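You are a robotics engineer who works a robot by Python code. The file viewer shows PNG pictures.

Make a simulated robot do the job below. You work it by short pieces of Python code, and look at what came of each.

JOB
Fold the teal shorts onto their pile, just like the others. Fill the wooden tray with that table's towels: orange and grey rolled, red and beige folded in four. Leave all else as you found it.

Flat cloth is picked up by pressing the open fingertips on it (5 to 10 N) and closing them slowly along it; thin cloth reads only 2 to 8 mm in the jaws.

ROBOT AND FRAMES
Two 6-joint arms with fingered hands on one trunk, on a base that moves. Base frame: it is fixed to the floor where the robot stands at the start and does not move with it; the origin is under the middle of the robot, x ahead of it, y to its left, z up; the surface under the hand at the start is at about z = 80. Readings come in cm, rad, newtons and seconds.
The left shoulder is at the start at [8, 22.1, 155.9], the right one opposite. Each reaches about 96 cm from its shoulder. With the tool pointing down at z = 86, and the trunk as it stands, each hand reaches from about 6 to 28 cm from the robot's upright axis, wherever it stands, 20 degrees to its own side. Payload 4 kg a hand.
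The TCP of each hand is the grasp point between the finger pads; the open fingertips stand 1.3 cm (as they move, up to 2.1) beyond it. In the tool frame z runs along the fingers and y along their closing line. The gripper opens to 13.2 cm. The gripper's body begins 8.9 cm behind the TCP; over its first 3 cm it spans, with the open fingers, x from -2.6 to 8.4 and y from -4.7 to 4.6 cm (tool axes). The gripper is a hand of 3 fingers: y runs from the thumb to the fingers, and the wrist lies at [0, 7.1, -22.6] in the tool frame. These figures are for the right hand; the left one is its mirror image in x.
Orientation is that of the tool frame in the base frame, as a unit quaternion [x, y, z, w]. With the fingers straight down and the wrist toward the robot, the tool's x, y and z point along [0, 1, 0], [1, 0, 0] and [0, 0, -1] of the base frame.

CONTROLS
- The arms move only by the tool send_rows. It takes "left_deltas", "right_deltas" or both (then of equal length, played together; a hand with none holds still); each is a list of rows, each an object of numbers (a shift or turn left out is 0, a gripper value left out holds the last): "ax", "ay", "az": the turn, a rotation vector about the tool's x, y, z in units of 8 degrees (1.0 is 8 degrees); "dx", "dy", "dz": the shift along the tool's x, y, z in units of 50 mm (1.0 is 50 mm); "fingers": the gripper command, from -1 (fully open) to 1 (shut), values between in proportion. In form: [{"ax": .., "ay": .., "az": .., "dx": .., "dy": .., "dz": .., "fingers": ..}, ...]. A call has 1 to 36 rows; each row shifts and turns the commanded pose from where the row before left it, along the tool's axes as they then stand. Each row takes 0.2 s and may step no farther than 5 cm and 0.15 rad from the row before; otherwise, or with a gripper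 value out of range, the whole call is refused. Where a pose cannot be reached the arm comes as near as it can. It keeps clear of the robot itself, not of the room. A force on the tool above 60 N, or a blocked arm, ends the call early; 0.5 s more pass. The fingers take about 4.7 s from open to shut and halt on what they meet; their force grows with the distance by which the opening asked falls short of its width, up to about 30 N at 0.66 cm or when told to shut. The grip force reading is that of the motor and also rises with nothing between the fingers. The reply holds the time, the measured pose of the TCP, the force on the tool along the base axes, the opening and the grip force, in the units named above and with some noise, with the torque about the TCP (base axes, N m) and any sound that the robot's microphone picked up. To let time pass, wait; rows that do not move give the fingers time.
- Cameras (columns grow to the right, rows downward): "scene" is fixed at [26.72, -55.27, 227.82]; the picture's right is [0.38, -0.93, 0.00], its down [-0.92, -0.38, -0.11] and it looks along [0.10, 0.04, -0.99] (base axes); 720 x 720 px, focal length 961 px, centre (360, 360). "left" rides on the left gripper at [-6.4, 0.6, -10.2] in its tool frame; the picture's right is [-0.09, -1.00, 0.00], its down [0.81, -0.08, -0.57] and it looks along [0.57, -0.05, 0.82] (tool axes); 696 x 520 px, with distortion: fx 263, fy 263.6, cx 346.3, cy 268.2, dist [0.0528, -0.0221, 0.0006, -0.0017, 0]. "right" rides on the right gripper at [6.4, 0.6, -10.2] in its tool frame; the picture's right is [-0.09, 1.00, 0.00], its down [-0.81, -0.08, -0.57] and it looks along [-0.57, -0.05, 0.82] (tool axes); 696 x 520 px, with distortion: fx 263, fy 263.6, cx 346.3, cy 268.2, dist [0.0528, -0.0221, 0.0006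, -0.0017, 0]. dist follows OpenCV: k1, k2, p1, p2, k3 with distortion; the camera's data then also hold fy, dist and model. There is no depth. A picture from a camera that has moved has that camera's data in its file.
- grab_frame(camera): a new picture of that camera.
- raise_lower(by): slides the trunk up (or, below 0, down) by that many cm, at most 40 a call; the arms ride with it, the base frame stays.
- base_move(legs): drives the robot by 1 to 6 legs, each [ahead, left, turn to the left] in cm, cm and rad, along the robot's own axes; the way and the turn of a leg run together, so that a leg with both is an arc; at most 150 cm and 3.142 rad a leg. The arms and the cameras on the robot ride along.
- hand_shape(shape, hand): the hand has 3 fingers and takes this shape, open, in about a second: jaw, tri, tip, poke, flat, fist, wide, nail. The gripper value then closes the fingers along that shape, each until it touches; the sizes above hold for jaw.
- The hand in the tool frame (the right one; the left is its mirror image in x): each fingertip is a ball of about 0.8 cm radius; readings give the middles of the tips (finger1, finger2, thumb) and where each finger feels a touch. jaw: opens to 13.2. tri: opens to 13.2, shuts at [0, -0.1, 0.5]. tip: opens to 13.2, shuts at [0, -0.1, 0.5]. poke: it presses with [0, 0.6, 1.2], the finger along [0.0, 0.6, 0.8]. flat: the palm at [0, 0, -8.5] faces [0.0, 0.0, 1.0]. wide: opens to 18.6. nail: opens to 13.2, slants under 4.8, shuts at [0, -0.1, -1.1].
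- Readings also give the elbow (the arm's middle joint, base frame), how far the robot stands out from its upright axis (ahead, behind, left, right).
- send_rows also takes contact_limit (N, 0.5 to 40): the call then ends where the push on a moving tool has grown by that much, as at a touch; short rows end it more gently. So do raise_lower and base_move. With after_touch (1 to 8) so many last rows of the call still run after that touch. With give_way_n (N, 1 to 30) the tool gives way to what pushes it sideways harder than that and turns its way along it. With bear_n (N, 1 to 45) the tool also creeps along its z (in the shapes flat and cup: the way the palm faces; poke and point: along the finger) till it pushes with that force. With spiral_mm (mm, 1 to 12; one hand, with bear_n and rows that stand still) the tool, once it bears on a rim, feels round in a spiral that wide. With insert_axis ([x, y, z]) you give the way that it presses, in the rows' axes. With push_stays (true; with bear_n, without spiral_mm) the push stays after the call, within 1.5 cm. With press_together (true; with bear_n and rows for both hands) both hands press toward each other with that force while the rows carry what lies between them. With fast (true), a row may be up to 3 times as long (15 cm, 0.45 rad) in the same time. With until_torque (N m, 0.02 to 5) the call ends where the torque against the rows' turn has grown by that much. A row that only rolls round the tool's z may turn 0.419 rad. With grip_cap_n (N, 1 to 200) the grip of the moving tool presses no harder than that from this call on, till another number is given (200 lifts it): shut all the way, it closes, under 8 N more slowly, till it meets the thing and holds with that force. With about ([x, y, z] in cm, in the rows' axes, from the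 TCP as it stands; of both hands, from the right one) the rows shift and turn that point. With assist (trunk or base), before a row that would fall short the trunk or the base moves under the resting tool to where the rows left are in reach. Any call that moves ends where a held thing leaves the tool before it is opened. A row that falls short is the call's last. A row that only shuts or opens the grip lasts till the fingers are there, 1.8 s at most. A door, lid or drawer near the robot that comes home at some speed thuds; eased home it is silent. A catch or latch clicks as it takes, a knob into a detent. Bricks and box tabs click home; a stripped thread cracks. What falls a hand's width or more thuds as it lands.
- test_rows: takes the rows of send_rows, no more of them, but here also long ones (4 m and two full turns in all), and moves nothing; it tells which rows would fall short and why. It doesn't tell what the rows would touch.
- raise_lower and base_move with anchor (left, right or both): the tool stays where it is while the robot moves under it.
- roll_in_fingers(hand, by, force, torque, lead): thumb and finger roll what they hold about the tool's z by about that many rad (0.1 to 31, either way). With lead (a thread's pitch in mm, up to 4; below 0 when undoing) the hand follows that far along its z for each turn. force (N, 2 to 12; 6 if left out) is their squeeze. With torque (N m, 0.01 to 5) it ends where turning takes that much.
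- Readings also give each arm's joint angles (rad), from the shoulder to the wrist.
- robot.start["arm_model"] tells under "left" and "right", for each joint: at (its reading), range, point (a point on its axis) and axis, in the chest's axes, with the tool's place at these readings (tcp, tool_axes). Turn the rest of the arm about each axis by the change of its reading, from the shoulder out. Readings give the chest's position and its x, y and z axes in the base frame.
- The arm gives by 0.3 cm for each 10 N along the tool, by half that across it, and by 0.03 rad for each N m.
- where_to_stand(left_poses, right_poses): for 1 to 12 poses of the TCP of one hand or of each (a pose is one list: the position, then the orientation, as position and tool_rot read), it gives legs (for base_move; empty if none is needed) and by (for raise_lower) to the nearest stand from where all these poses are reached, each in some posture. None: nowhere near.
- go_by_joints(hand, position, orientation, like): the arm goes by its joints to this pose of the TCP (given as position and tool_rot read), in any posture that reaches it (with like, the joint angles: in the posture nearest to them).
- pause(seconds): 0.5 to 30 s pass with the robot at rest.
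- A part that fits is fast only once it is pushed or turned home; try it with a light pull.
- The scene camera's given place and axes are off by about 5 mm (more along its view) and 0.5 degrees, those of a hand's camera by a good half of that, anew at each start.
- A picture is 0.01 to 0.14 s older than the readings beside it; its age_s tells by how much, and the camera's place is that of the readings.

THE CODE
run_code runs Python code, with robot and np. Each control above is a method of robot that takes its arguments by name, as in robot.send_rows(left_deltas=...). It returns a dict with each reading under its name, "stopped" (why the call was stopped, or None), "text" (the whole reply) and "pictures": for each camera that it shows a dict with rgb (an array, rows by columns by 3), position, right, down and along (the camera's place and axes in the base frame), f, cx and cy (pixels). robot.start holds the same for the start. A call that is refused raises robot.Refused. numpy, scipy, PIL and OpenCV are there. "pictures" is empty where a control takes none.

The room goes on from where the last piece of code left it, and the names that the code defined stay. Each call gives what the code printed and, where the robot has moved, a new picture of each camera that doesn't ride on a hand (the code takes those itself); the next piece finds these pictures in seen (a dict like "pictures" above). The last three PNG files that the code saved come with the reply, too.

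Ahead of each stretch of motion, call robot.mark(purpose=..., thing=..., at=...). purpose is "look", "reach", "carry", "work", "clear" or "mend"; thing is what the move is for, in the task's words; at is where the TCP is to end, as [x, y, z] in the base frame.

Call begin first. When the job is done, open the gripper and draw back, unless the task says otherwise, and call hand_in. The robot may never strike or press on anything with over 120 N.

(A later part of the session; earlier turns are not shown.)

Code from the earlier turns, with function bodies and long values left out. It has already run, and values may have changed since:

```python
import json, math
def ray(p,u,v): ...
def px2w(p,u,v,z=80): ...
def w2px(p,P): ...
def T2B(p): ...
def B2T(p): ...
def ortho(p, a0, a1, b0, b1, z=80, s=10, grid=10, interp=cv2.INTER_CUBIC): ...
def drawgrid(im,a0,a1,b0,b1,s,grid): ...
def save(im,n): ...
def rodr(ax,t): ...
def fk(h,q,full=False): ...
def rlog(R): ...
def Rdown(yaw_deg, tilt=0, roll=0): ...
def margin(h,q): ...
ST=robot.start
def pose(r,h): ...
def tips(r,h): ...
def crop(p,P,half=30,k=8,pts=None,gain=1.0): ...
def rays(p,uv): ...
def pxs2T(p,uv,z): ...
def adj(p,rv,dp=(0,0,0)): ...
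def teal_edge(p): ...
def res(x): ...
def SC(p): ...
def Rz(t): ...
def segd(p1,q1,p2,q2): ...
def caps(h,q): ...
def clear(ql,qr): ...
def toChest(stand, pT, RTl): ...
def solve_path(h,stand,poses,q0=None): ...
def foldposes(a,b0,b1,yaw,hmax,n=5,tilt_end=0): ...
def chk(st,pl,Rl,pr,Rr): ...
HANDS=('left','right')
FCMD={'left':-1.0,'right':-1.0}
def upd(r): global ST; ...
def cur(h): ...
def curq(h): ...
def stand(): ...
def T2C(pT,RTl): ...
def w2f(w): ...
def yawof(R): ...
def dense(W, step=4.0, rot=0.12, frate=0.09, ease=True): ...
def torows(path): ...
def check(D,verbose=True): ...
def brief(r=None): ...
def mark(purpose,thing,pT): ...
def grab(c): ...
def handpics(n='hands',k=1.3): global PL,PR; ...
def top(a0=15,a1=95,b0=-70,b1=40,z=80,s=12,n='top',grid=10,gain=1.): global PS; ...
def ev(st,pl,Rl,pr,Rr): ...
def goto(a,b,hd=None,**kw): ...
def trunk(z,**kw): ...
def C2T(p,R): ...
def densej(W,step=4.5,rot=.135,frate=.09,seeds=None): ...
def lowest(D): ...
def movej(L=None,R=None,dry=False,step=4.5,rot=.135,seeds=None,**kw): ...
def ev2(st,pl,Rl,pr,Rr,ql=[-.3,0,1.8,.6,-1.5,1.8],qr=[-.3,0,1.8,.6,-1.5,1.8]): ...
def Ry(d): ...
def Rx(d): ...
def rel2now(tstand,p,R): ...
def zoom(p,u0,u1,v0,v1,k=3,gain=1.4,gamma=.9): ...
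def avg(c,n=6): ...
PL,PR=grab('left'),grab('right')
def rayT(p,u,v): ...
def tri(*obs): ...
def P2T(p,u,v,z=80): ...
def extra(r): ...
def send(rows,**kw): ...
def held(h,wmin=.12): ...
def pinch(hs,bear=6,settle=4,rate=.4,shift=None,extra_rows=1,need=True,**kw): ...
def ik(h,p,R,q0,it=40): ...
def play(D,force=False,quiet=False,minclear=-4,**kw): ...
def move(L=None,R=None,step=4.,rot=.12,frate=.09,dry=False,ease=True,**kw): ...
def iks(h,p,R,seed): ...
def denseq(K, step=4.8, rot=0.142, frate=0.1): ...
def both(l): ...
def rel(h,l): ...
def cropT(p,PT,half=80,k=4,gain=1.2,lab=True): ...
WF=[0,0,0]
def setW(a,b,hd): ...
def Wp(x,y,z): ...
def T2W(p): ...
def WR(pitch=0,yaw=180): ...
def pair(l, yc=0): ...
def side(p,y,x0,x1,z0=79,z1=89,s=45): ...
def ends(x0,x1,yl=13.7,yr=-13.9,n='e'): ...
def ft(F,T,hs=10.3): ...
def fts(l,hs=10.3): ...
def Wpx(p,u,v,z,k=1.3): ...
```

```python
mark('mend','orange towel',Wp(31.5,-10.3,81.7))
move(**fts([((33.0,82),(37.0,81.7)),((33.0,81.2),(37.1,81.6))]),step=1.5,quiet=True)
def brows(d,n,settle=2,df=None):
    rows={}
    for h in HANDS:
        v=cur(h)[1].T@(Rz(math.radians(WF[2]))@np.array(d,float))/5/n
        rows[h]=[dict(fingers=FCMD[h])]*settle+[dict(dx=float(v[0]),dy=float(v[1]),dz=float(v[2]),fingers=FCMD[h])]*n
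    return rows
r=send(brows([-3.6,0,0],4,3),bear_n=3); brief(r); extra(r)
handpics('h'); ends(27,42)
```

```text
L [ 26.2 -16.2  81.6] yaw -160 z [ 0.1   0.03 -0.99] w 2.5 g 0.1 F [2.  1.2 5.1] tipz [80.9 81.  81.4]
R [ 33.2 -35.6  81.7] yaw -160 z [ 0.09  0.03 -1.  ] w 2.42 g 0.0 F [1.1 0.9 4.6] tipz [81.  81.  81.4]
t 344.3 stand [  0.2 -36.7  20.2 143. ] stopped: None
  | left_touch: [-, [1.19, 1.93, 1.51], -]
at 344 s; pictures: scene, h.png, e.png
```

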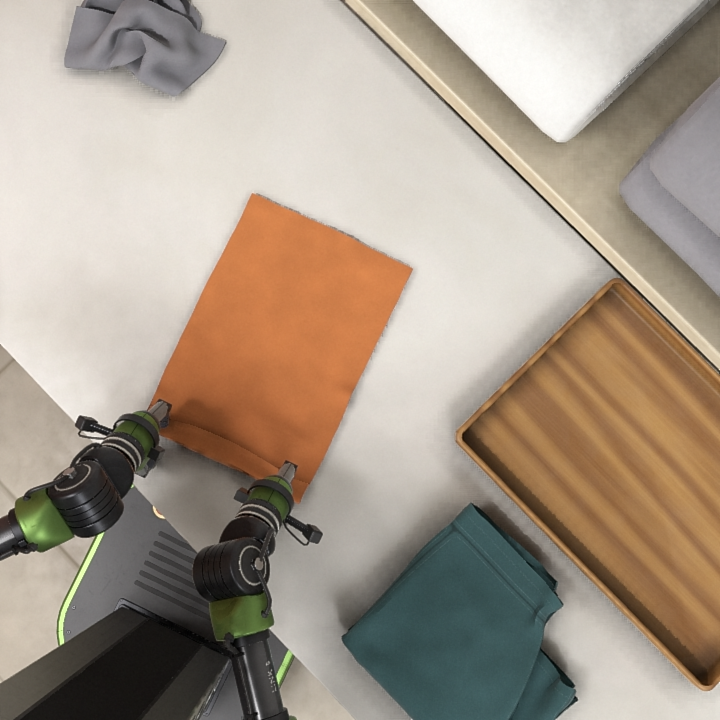

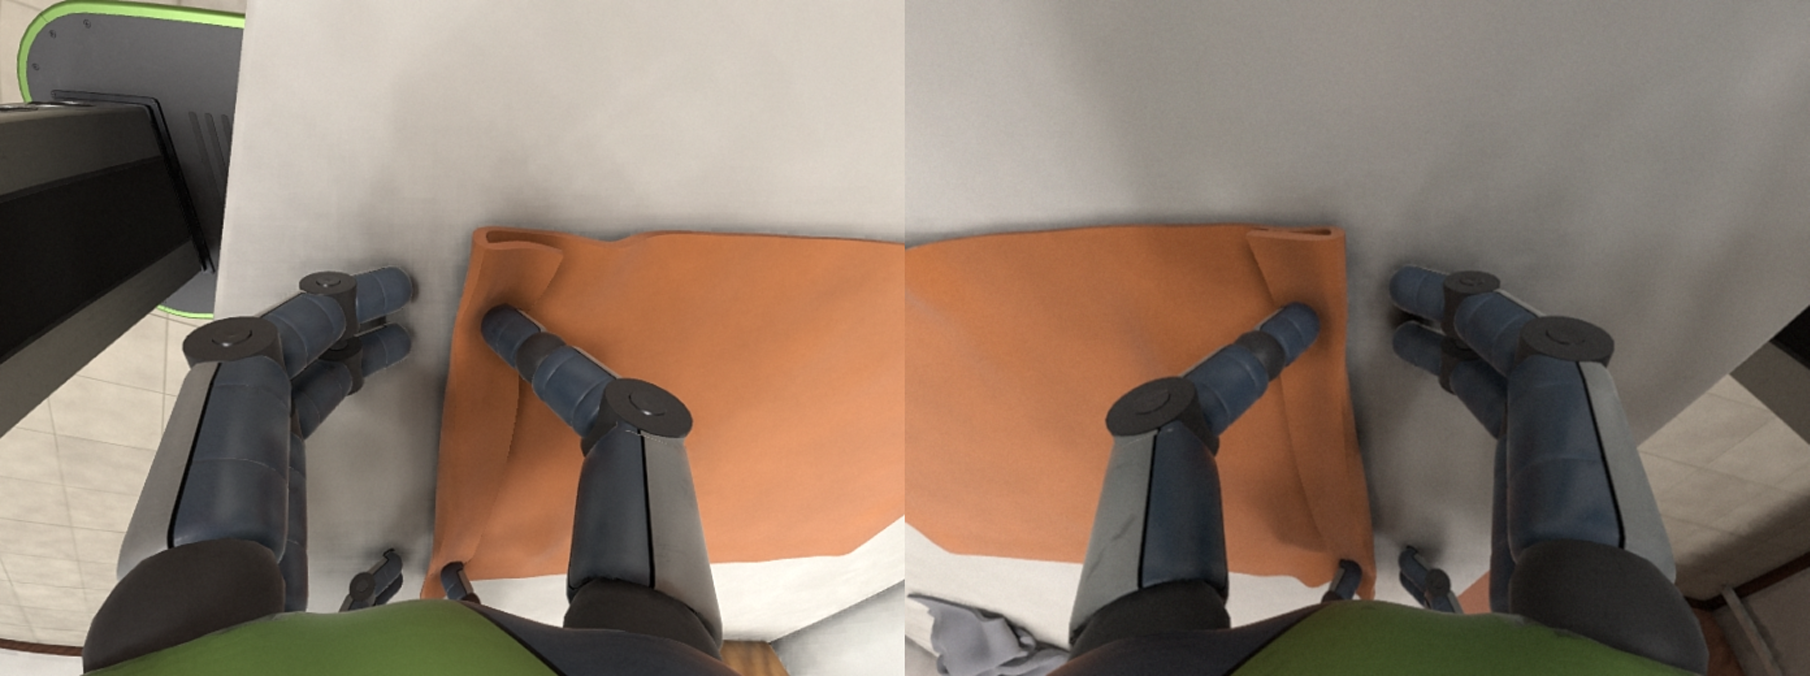

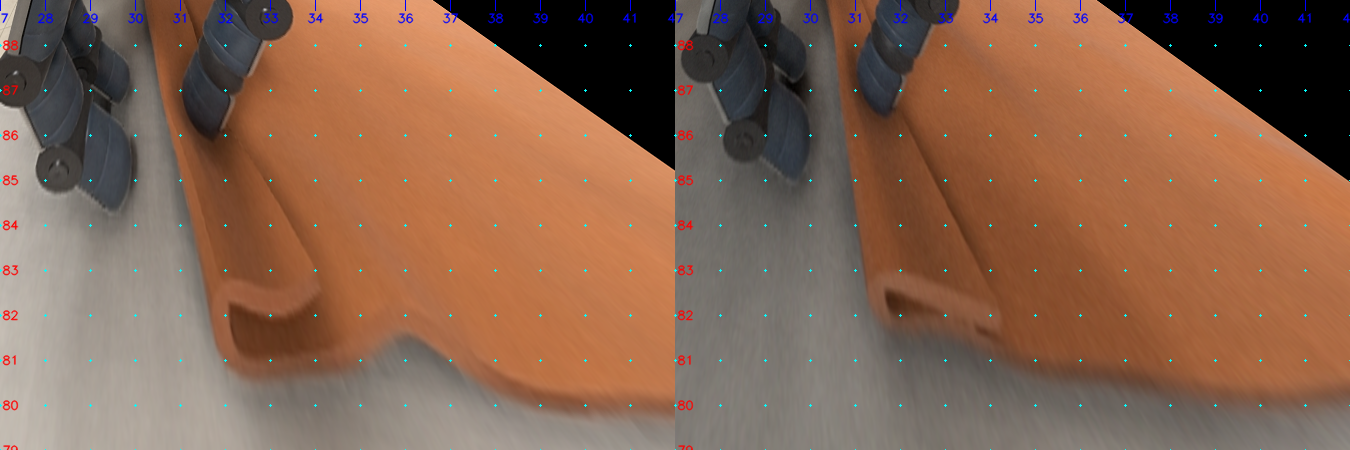

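```python
def tipsW(h):
    p,R=cur(h); t=np.array(ST[h+'_fingertips']); return np.array([T2W(p+R@x) for x in t]).round(1)
print(tipsW('left'),tipsW('right'))
mark('work','orange towel',Wp(32.8,-10.3,82.1))
P=fts([((30.6,81.0),(33.5,81.4)),((31.5,81.5),(33.5,81.4)),((32.0,82.0),(33.5,81.4))])
D=dense({'left':P['L'],'right':P['R']},step=1.,rot=.1,frate=.05)
rows={h:torows(D[h]) for h in D}
for h in rows: rows[h]+=[dict(fingers=1.)]
print(len(rows['left']))
r=send(rows,bear_n=3); brief(r); extra(r); print(tipsW('left'),tipsW('right'))
handpics('h'); ends(27,42)
```

```text
[[29.4 11.5 80.9]
 [29.5  9.  81. ]
 [33.7 10.3 81.4]] [[ 29.5 -11.5  81. ]
 [ 29.4  -9.1  81. ]
 [ 33.7 -10.3  81.4]]
13
L [ 27.5 -15.7  81.8] yaw -160 z [-0.35 -0.13 -0.93] w 1.09 g 29.8 F [ 1.4 -1.4  5.3] tipz [81.7 81.7 81.6]
R [ 34.6 -35.   81.8] yaw -160 z [-0.35 -0.13 -0.93] w 1.21 g 30.1 F [-0.   1.8  4.5] tipz [81.9 81.9 81.7]
t 347.3 stand [  0.2 -36.7  20.2 143. ] stopped: None
[[32.1 11.4 81.7]
 [32.   9.1 81.7]
 [33.5 10.3 81.6]] [[ 32.  -11.5  81.9]
 [ 32.1  -9.1  81.9]
 [ 33.5 -10.3  81.7]]
at 347 s; pictures: scene, h.png, e.png
```

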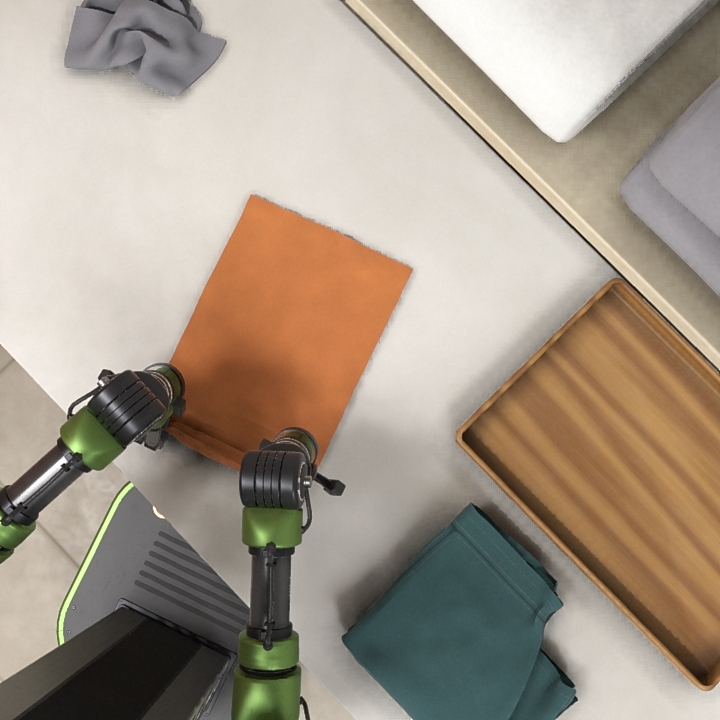

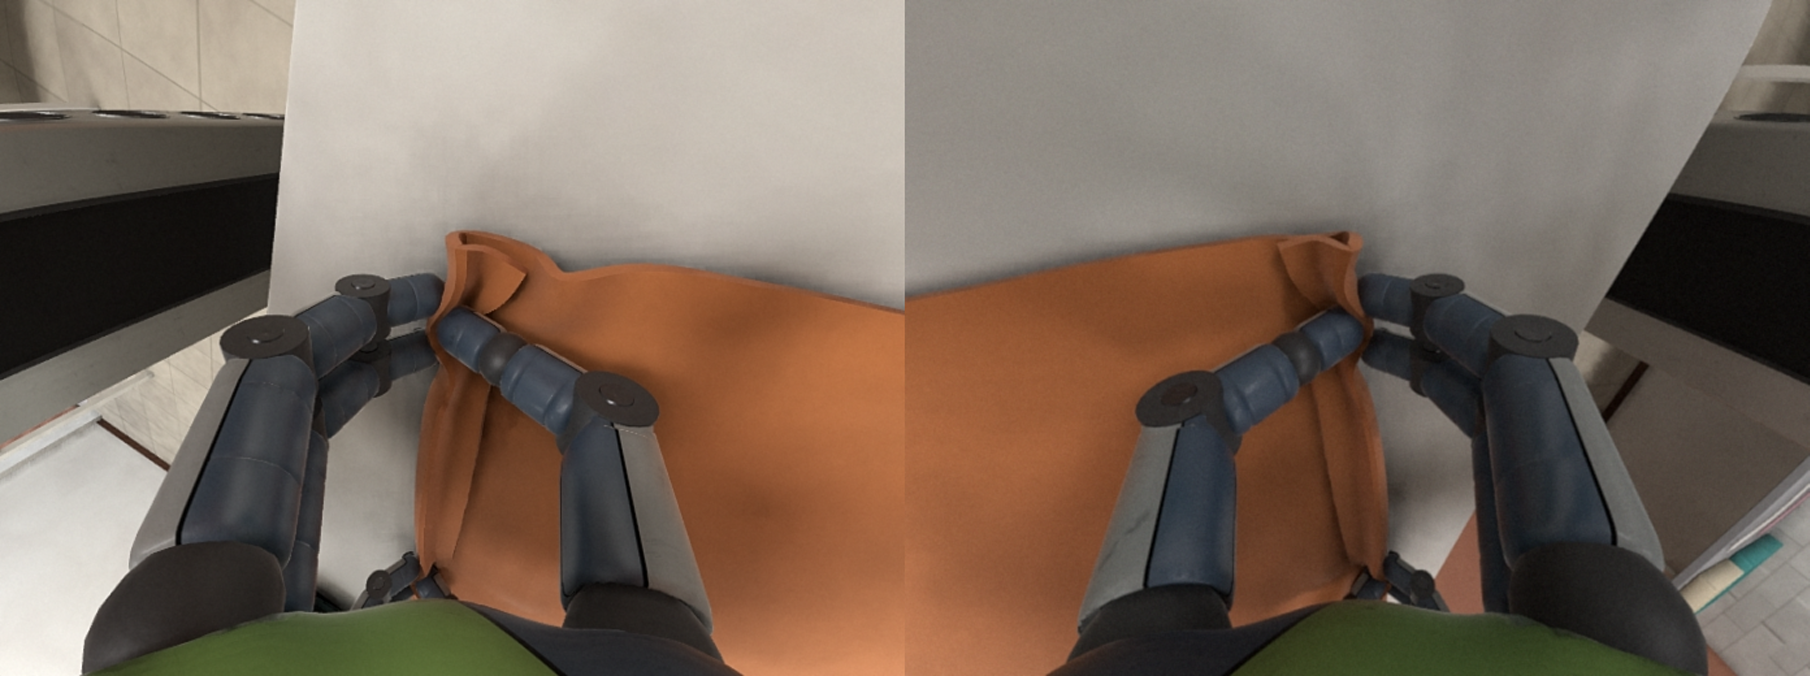

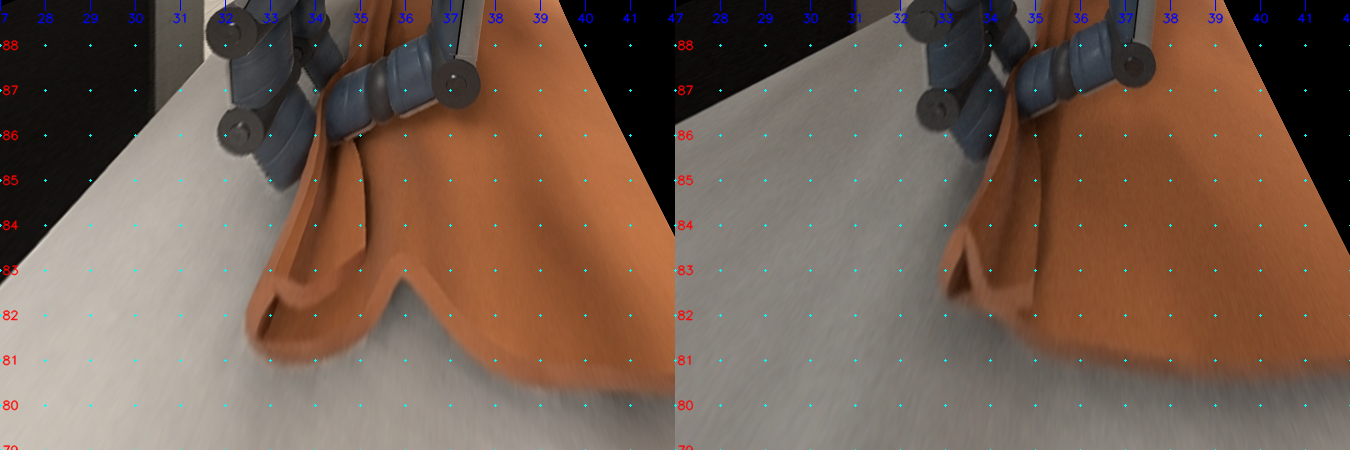

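```python
mark('work','orange towel',Wp(41,-10.3,83.4))
move(**pair([(34,83.8,-30,10.35),(37,84.2,-50,10.4),(39.4,83.2,-60,10.4)]),step=2.5,quiet=True)
handpics('h0'); e0=np.hstack([side(PL,13.7,32,47),side(PR,-13.9,32,47)])
move(**pair([(40.3,83.2,-50,10.4,1.8),(41,83.4,-35,10.4,3.3)]))
handpics('h'); save(np.vstack([e0,np.hstack([side(PL,13.7,32,47),side(PR,-13.9,32,47)])]),'e')
```

```text
8 rows {'left': 'err 0.01@0 marg 0.11 jump 0.09 zlink 101 q [-0.29, 0.11, 1.57, -0.03, -1.59, -2.86]', 'right': 'err 0.00@1 marg 0.10 jump 0.09 zlink 101 q [-0.28, 0.1, 1.57, -0.02, -1.59, -2.87]'} clear 7.7@0
L [ 35.1 -12.8  83.4] yaw -160 z [-0.54 -0.2  -0.82] w 3.28 g 0.1 F [ 0.2 -0.   0.2] tipz [84.4 84.3 81.5]
R [ 42.4 -32.4  83.3] yaw -160 z [-0.54 -0.2  -0.81] w 3.31 g 0.1 F [ 0.9 -0.7 -0.8] tipz [84.3 84.3 81.5]
t 352.2 stand [  0.2 -36.7  20.2 143. ] stopped: None
at 352 s; pictures: scene, h0.png, h.png, e.png
```

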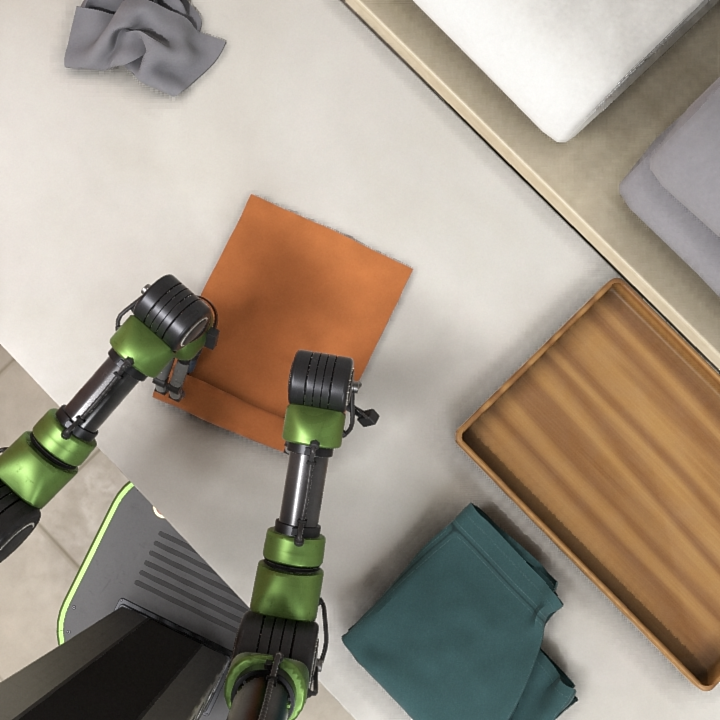

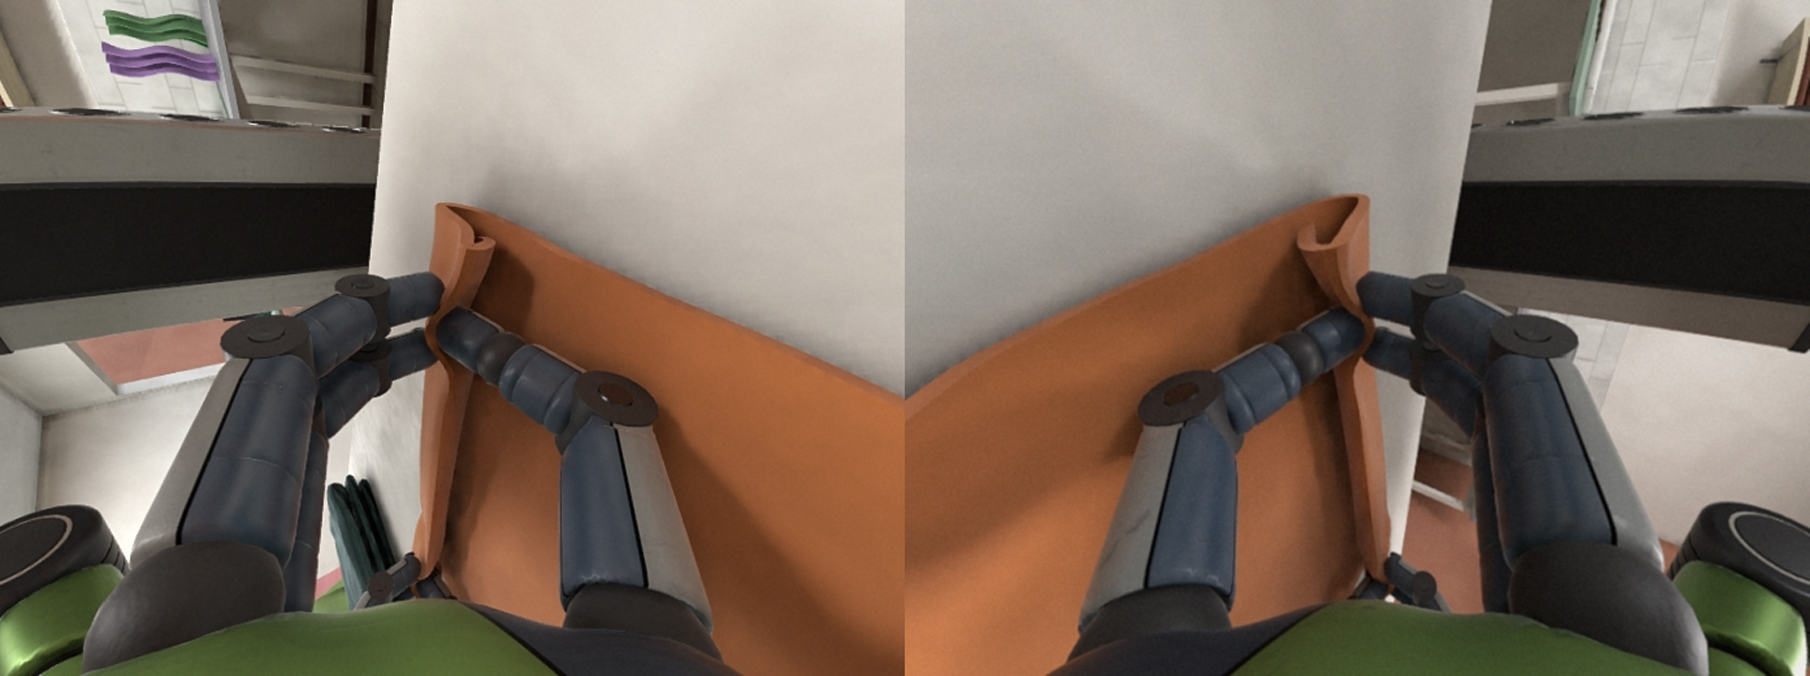

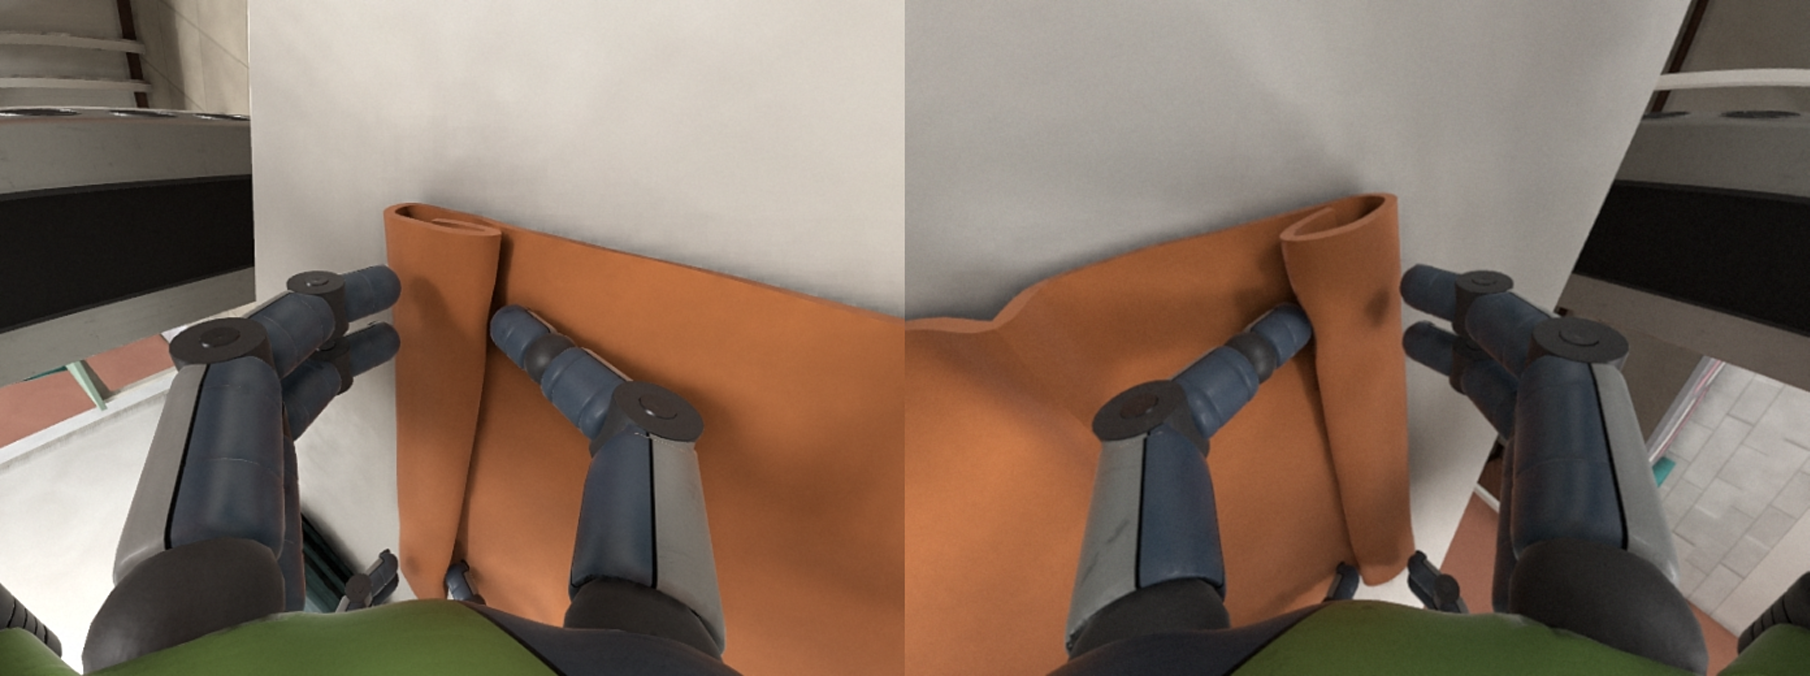

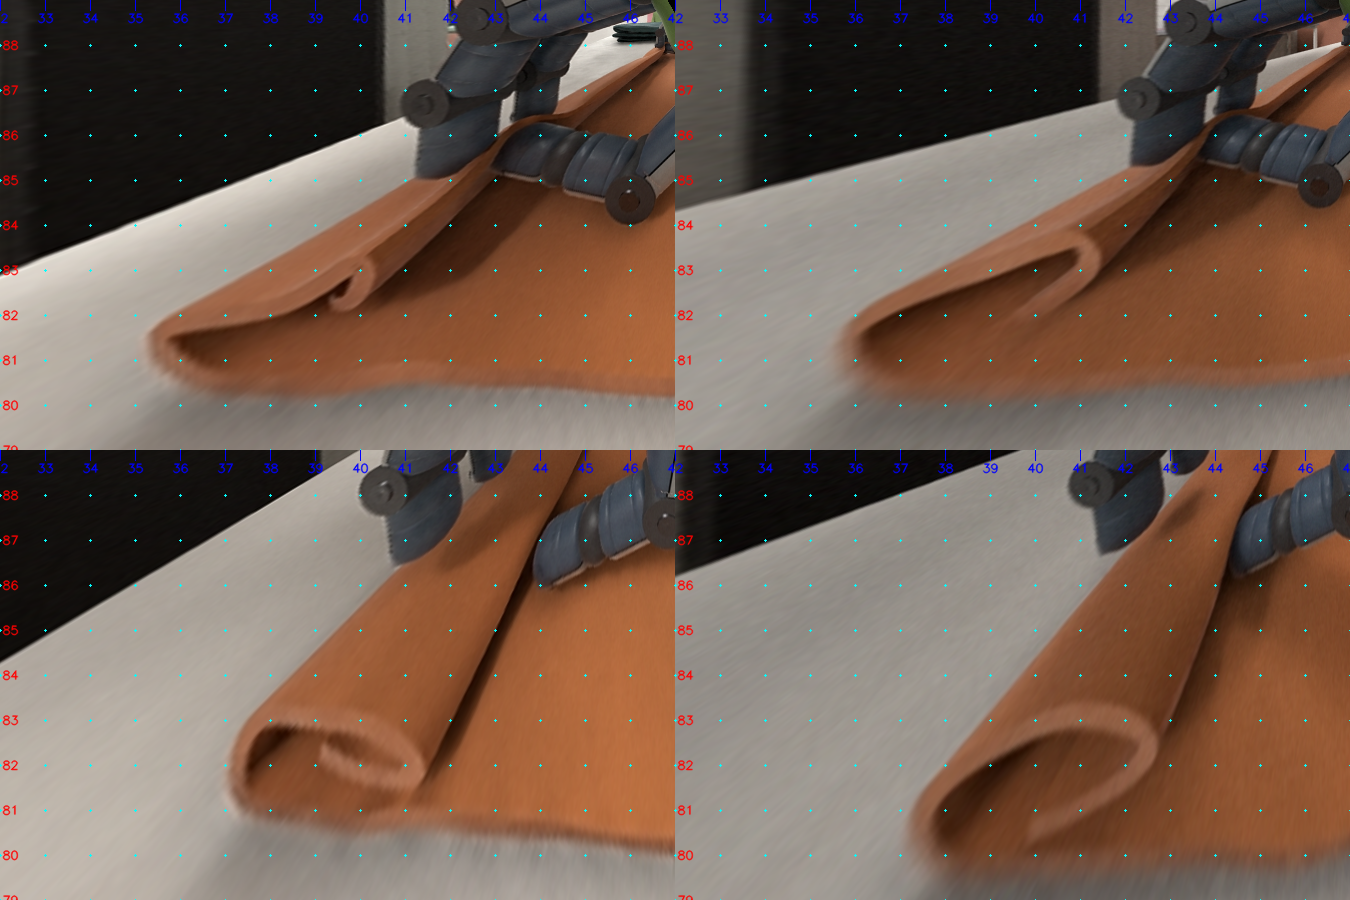

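```python
def sides(x0,yl=13.5,yr=-13.7): 
    handpics('h'); return np.hstack([side(PL,yl,x0,x0+15),side(PR,yr,x0,x0+15)])
mark('work','orange towel',Wp(40,-10.3,83.6))
move(**fts([((37,84.4),(43.6,82.3)),((35.7,82.4),(43.6,82.4)),((36.1,81.2),(43.2,82.3)),((36.6,81.25),(41.1,82.2))]),step=2.5,frate=.08,quiet=True)
e0=sides(33)
move(**fts([((37.1,83),(41.4,82.0)),((38.5,85.0),(41.0,81.5))]),step=2.5,quiet=True)
e1=sides(33); save(np.vstack([e0,e1]),'e'); brief()
```

```text
L [ 34.4 -13.2  83.7] yaw -160 z [-0.77 -0.28 -0.58] w 2.57 g 0.1 F [0.  0.2 5.5] tipz [85.1 85.1 81.7]
R [ 41.4 -32.6  83.5] yaw -160 z [-0.76 -0.28 -0.59] w 2.69 g 0.1 F [ 1.7 -2.  -0.9] tipz [85.  85.  81.4]
t 359.7 stand [  0.2 -36.7  20.2 143. ] stopped: None
at 360 s; pictures: scene, h.png, e.png
```

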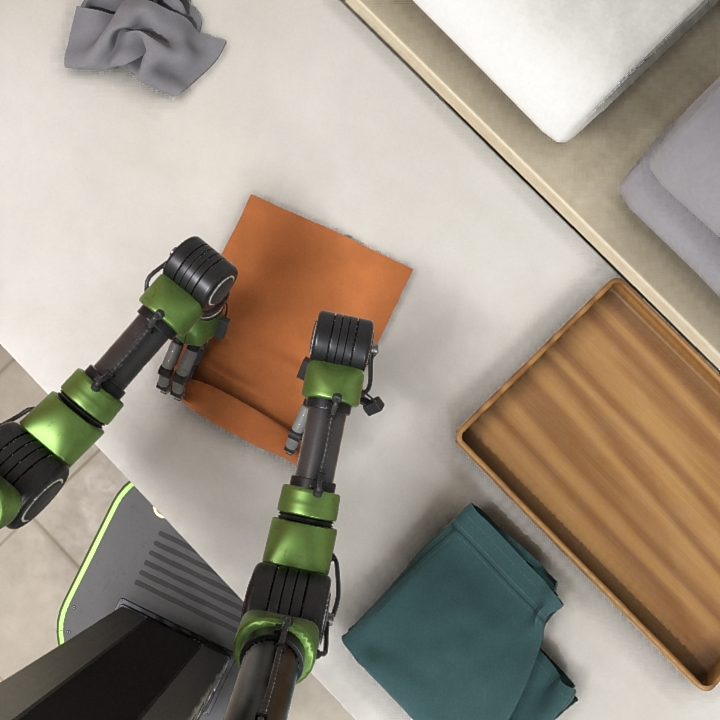

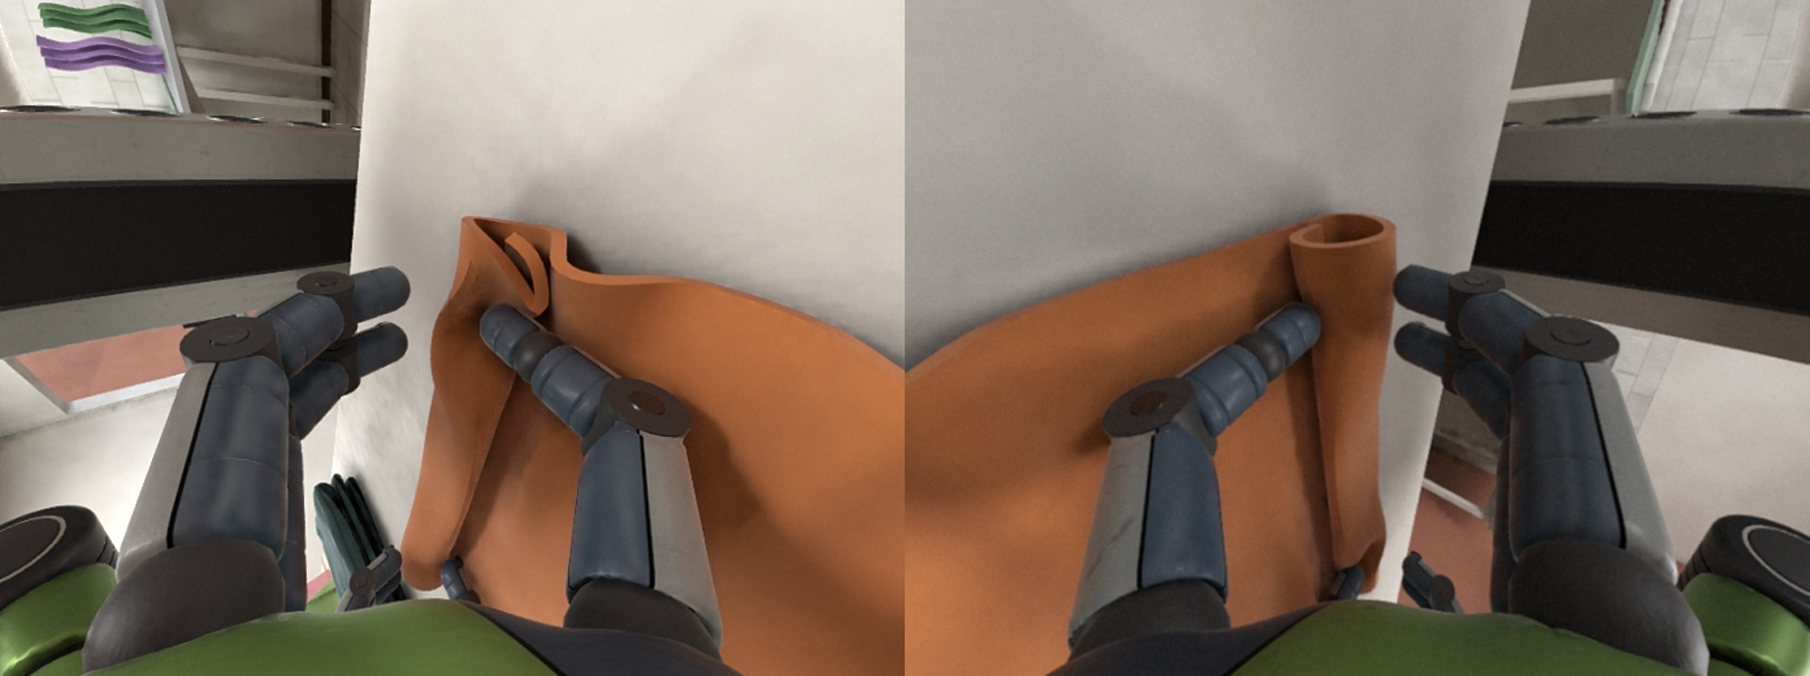

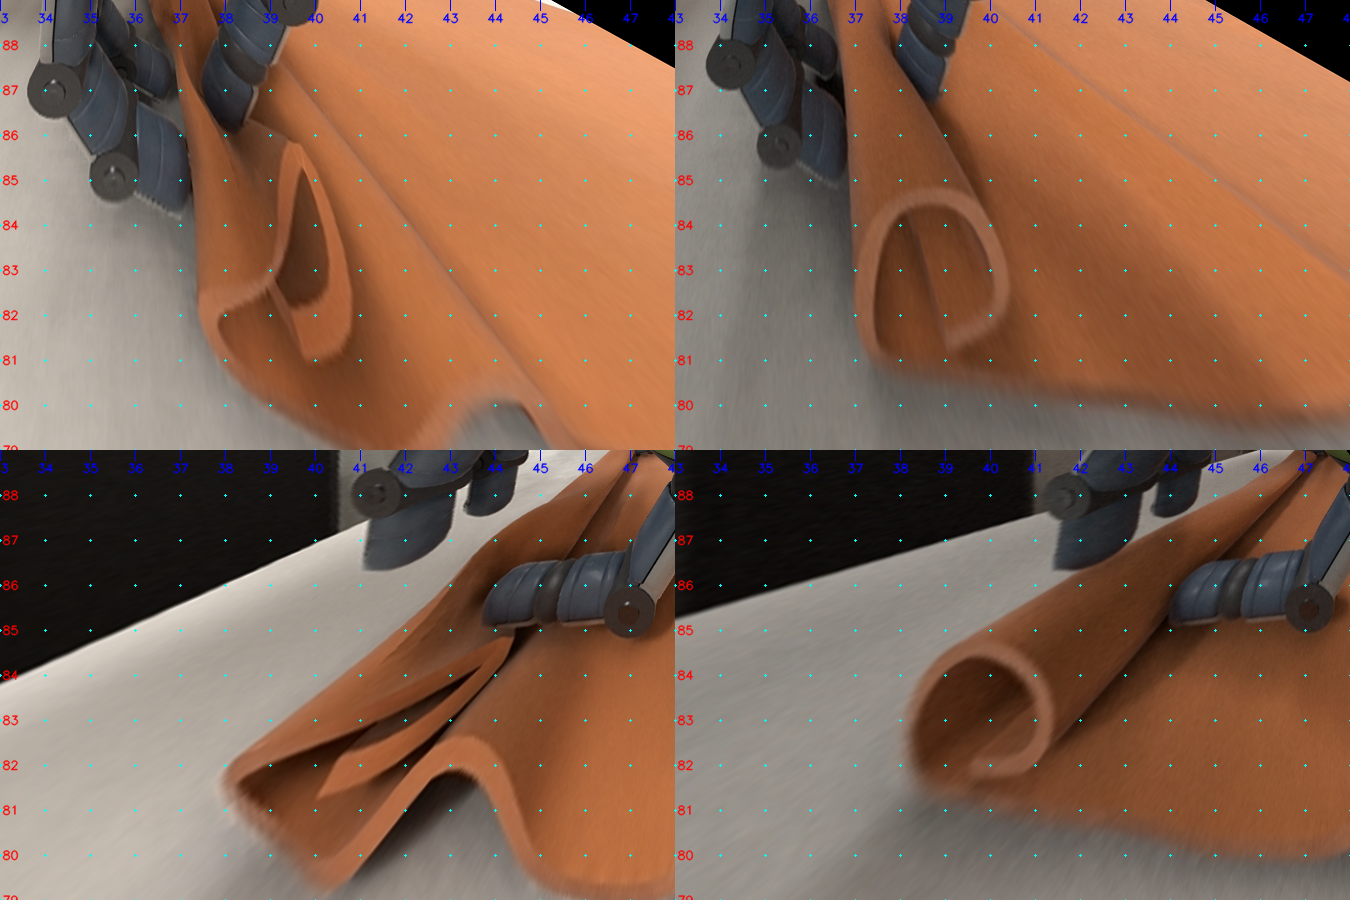

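```python
for p,l in ((PL,[(462,222,81.2),(432,350,81.2),(420,480,81.5),(545,305,82),(515,380,81),(480,470,81)]),(PR,[(1395,235,82),(1385,380,82),(1380,480,82),(1292,245,82),(1315,380,82),(1328,480,82)])):
    print([Wpx(p,*x).tolist() for x in l])
print(tipsW('left'),tipsW('right'))
mark('mend','orange towel',Wp(35.5,-10.3,82))
Lp=fts([((37.4,84.9),(41.0,81.8)),((36.5,83.6),(41.0,81.8)),((36.0,82.3),(41.0,81.8)),((35.9,81.25),(41.0,81.8))])['L']
Rp=fts([((38,85.8),(42.2,82.8)),((36.6,85),(41.6,84.2)),((35.7,83),(40.8,83.6)),((35.7,81.25),(40.8,81.9))])['R']
move(L=Lp,R=Rp,step=2.5,quiet=True)
r=send(brows([-3.5,0,0],4,2),bear_n=3); brief(r); extra(r); print(tipsW('left'),tipsW('right'))
save(sides(30),'e')
```

```text
[[37.2, 13.0, 81.2], [35.7, 5.9, 81.2], [36.0, -5.3, 81.5], [42.5, 12.1, 82.0], [41.4, 7.9, 81.0], [40.7, 1.1, 81.0]]
[[34.8, -11.9, 82.0], [36.2, -4.6, 82.0], [37.4, 3.0, 82.0], [40.9, -13.4, 82.0], [41.1, -8.2, 82.0], [41.6, -2.3, 82.0]]
[[38.6 11.5 85.1]
 [38.5  9.1 85.1]
 [41.2 10.3 81.7]] [[ 38.5 -11.6  85. ]
 [ 38.4  -9.1  85. ]
 [ 41.1 -10.4  81.4]]
L [ 29.4 -15.   81.8] yaw -160 z [ 0.11  0.04 -0.99] w 3.39 g 0.0 F [2.1 1.5 4.9] tipz [81.1 80.9 81.6]
R [ 36.4 -34.3  81.7] yaw -159 z [ 0.12  0.04 -0.99] w 3.59 g 0.1 F [0.3 0.3 3.8] tipz [81.  80.9 81.6]
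t 364.9 stand [  0.2 -36.7  20.2 143. ] stopped: None
  | right_touch: [[1.12, 2.37, 1.4], [-1.28, 2.48, 1.41], -]
[[32.5 11.5 81.1]
 [32.5  9.1 80.9]
 [37.7 10.3 81.6]] [[ 32.4 -11.4  81. ]
 [ 32.4  -9.1  80.9]
 [ 37.4 -10.2  81.6]]
at 365 s; pictures: scene, h.png, e.png
```

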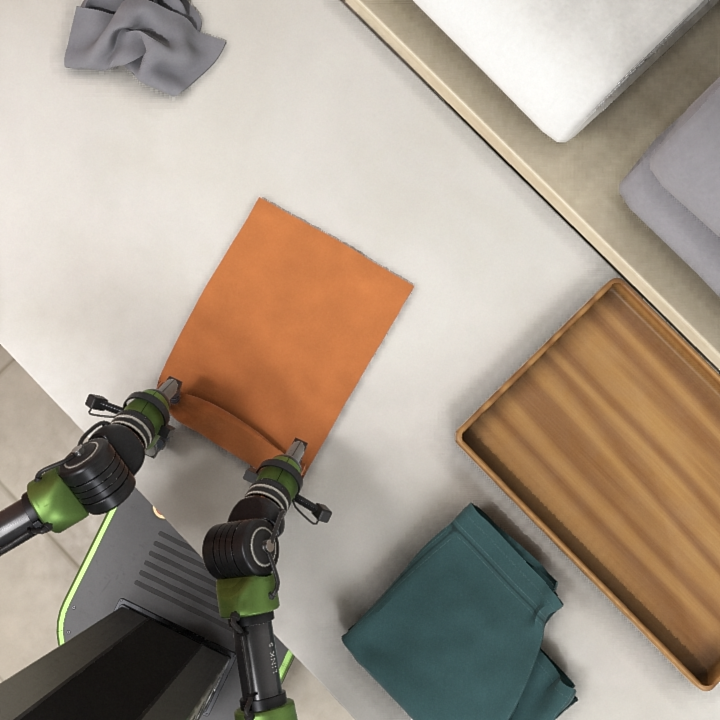

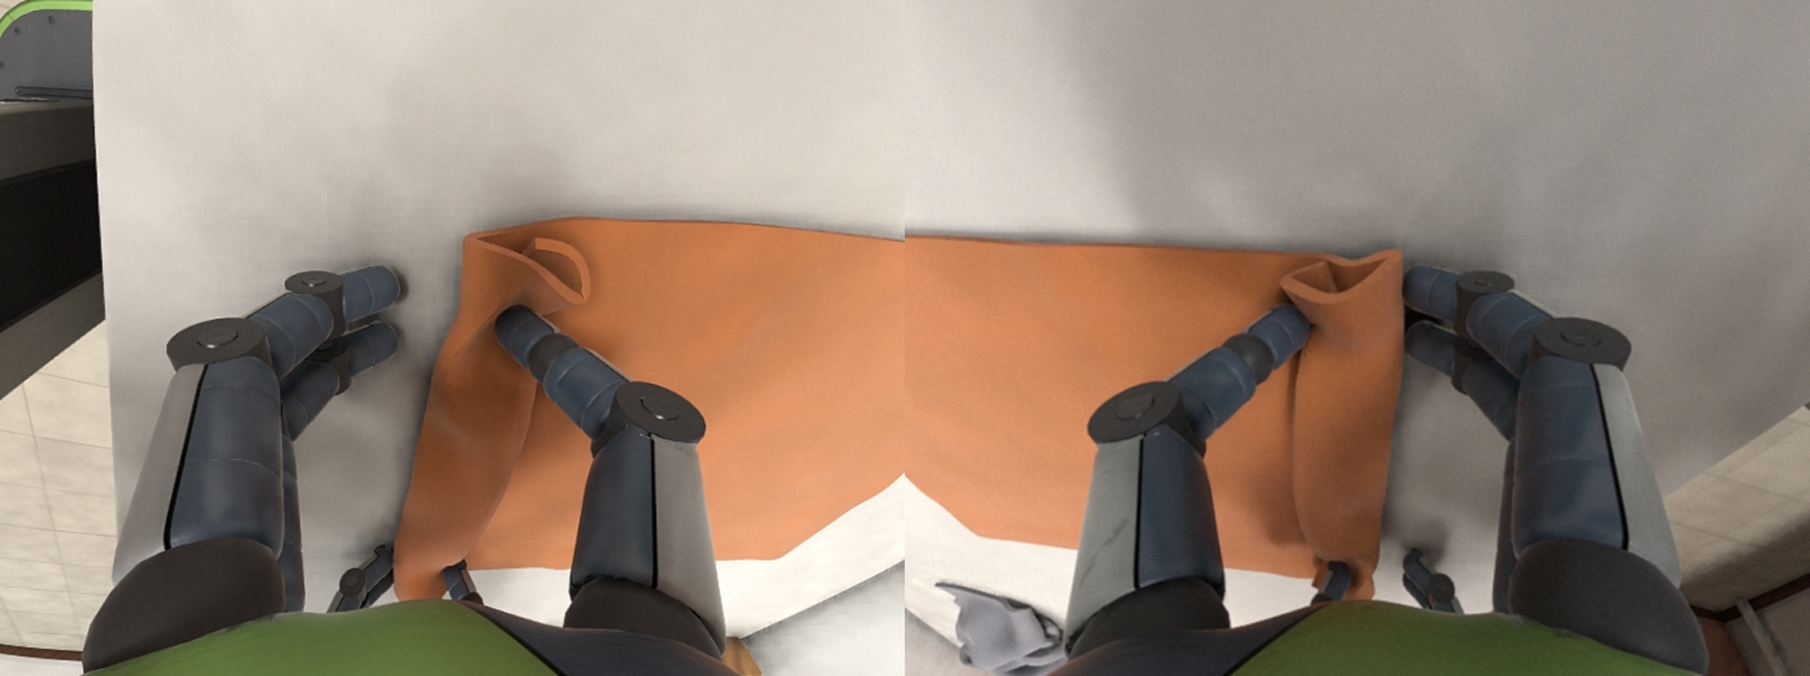

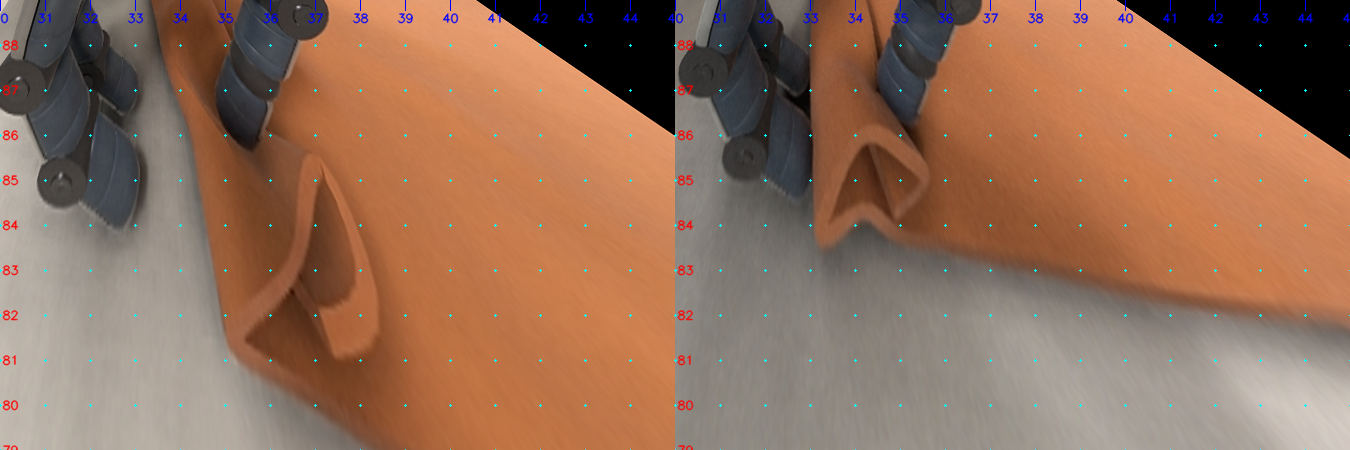

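```python
def stand_up(Ls,Rs,bear=3,yl=10.3,yr=-10.3):
    Lp=[(Wp(x,yl,z),WR(p),max(w,0)) for x,z,p,_,w in (ft(F,T) for F,T in Ls)]
    Rp=[(Wp(x,yr,z),WR(p),max(w,0)) for x,z,p,_,w in (ft(F,T) for F,T in Rs)]
    D=dense({'left':Lp,'right':Rp},step=1.2,rot=.1,frate=.06)
    rows={h:torows(D[h])+[dict(fingers=1.)] for h in D}
    r=send(rows,bear_n=bear); brief(r); extra(r)
mark('work','orange towel',Wp(36.6,-10.3,82.3))
stand_up([((34.4,81.05),(37.7,81.6)),((35.2,81.5),(37.8,81.6)),((35.9,82.2),(37.8,81.6))],
         [((33.7,81.2),(37.4,81.6)),((34.8,81.8),(37.4,81.6)),((35.5,82.3),(37.4,81.6))])
print(tipsW('left'),tipsW('right'))
save(sides(30,14.5,-12.5),'e')
```

```text
L [ 31.3 -14.3  82. ] yaw -160 z [-0.29 -0.11 -0.95] w 1.29 g 30.1 F [ 0.3 -0.3  3.3] tipz [82.  81.9 82. ]
R [ 38.1 -33.8  81.5] yaw -160 z [-0.33 -0.11 -0.94] w 1.64 g 29.6 F [ 0.7 -0.6  2.9] tipz [81.6 81.6 81.3]
t 368.4 stand [  0.2 -36.7  20.2 143. ] stopped: None
[[35.9 11.5 82. ]
 [35.9  9.1 81.9]
 [37.5 10.2 82. ]] [[ 35.  -11.5  81.6]
 [ 35.1  -9.1  81.6]
 [ 37.4 -10.4  81.3]]
at 368 s; pictures: scene, h.png, e.png
```

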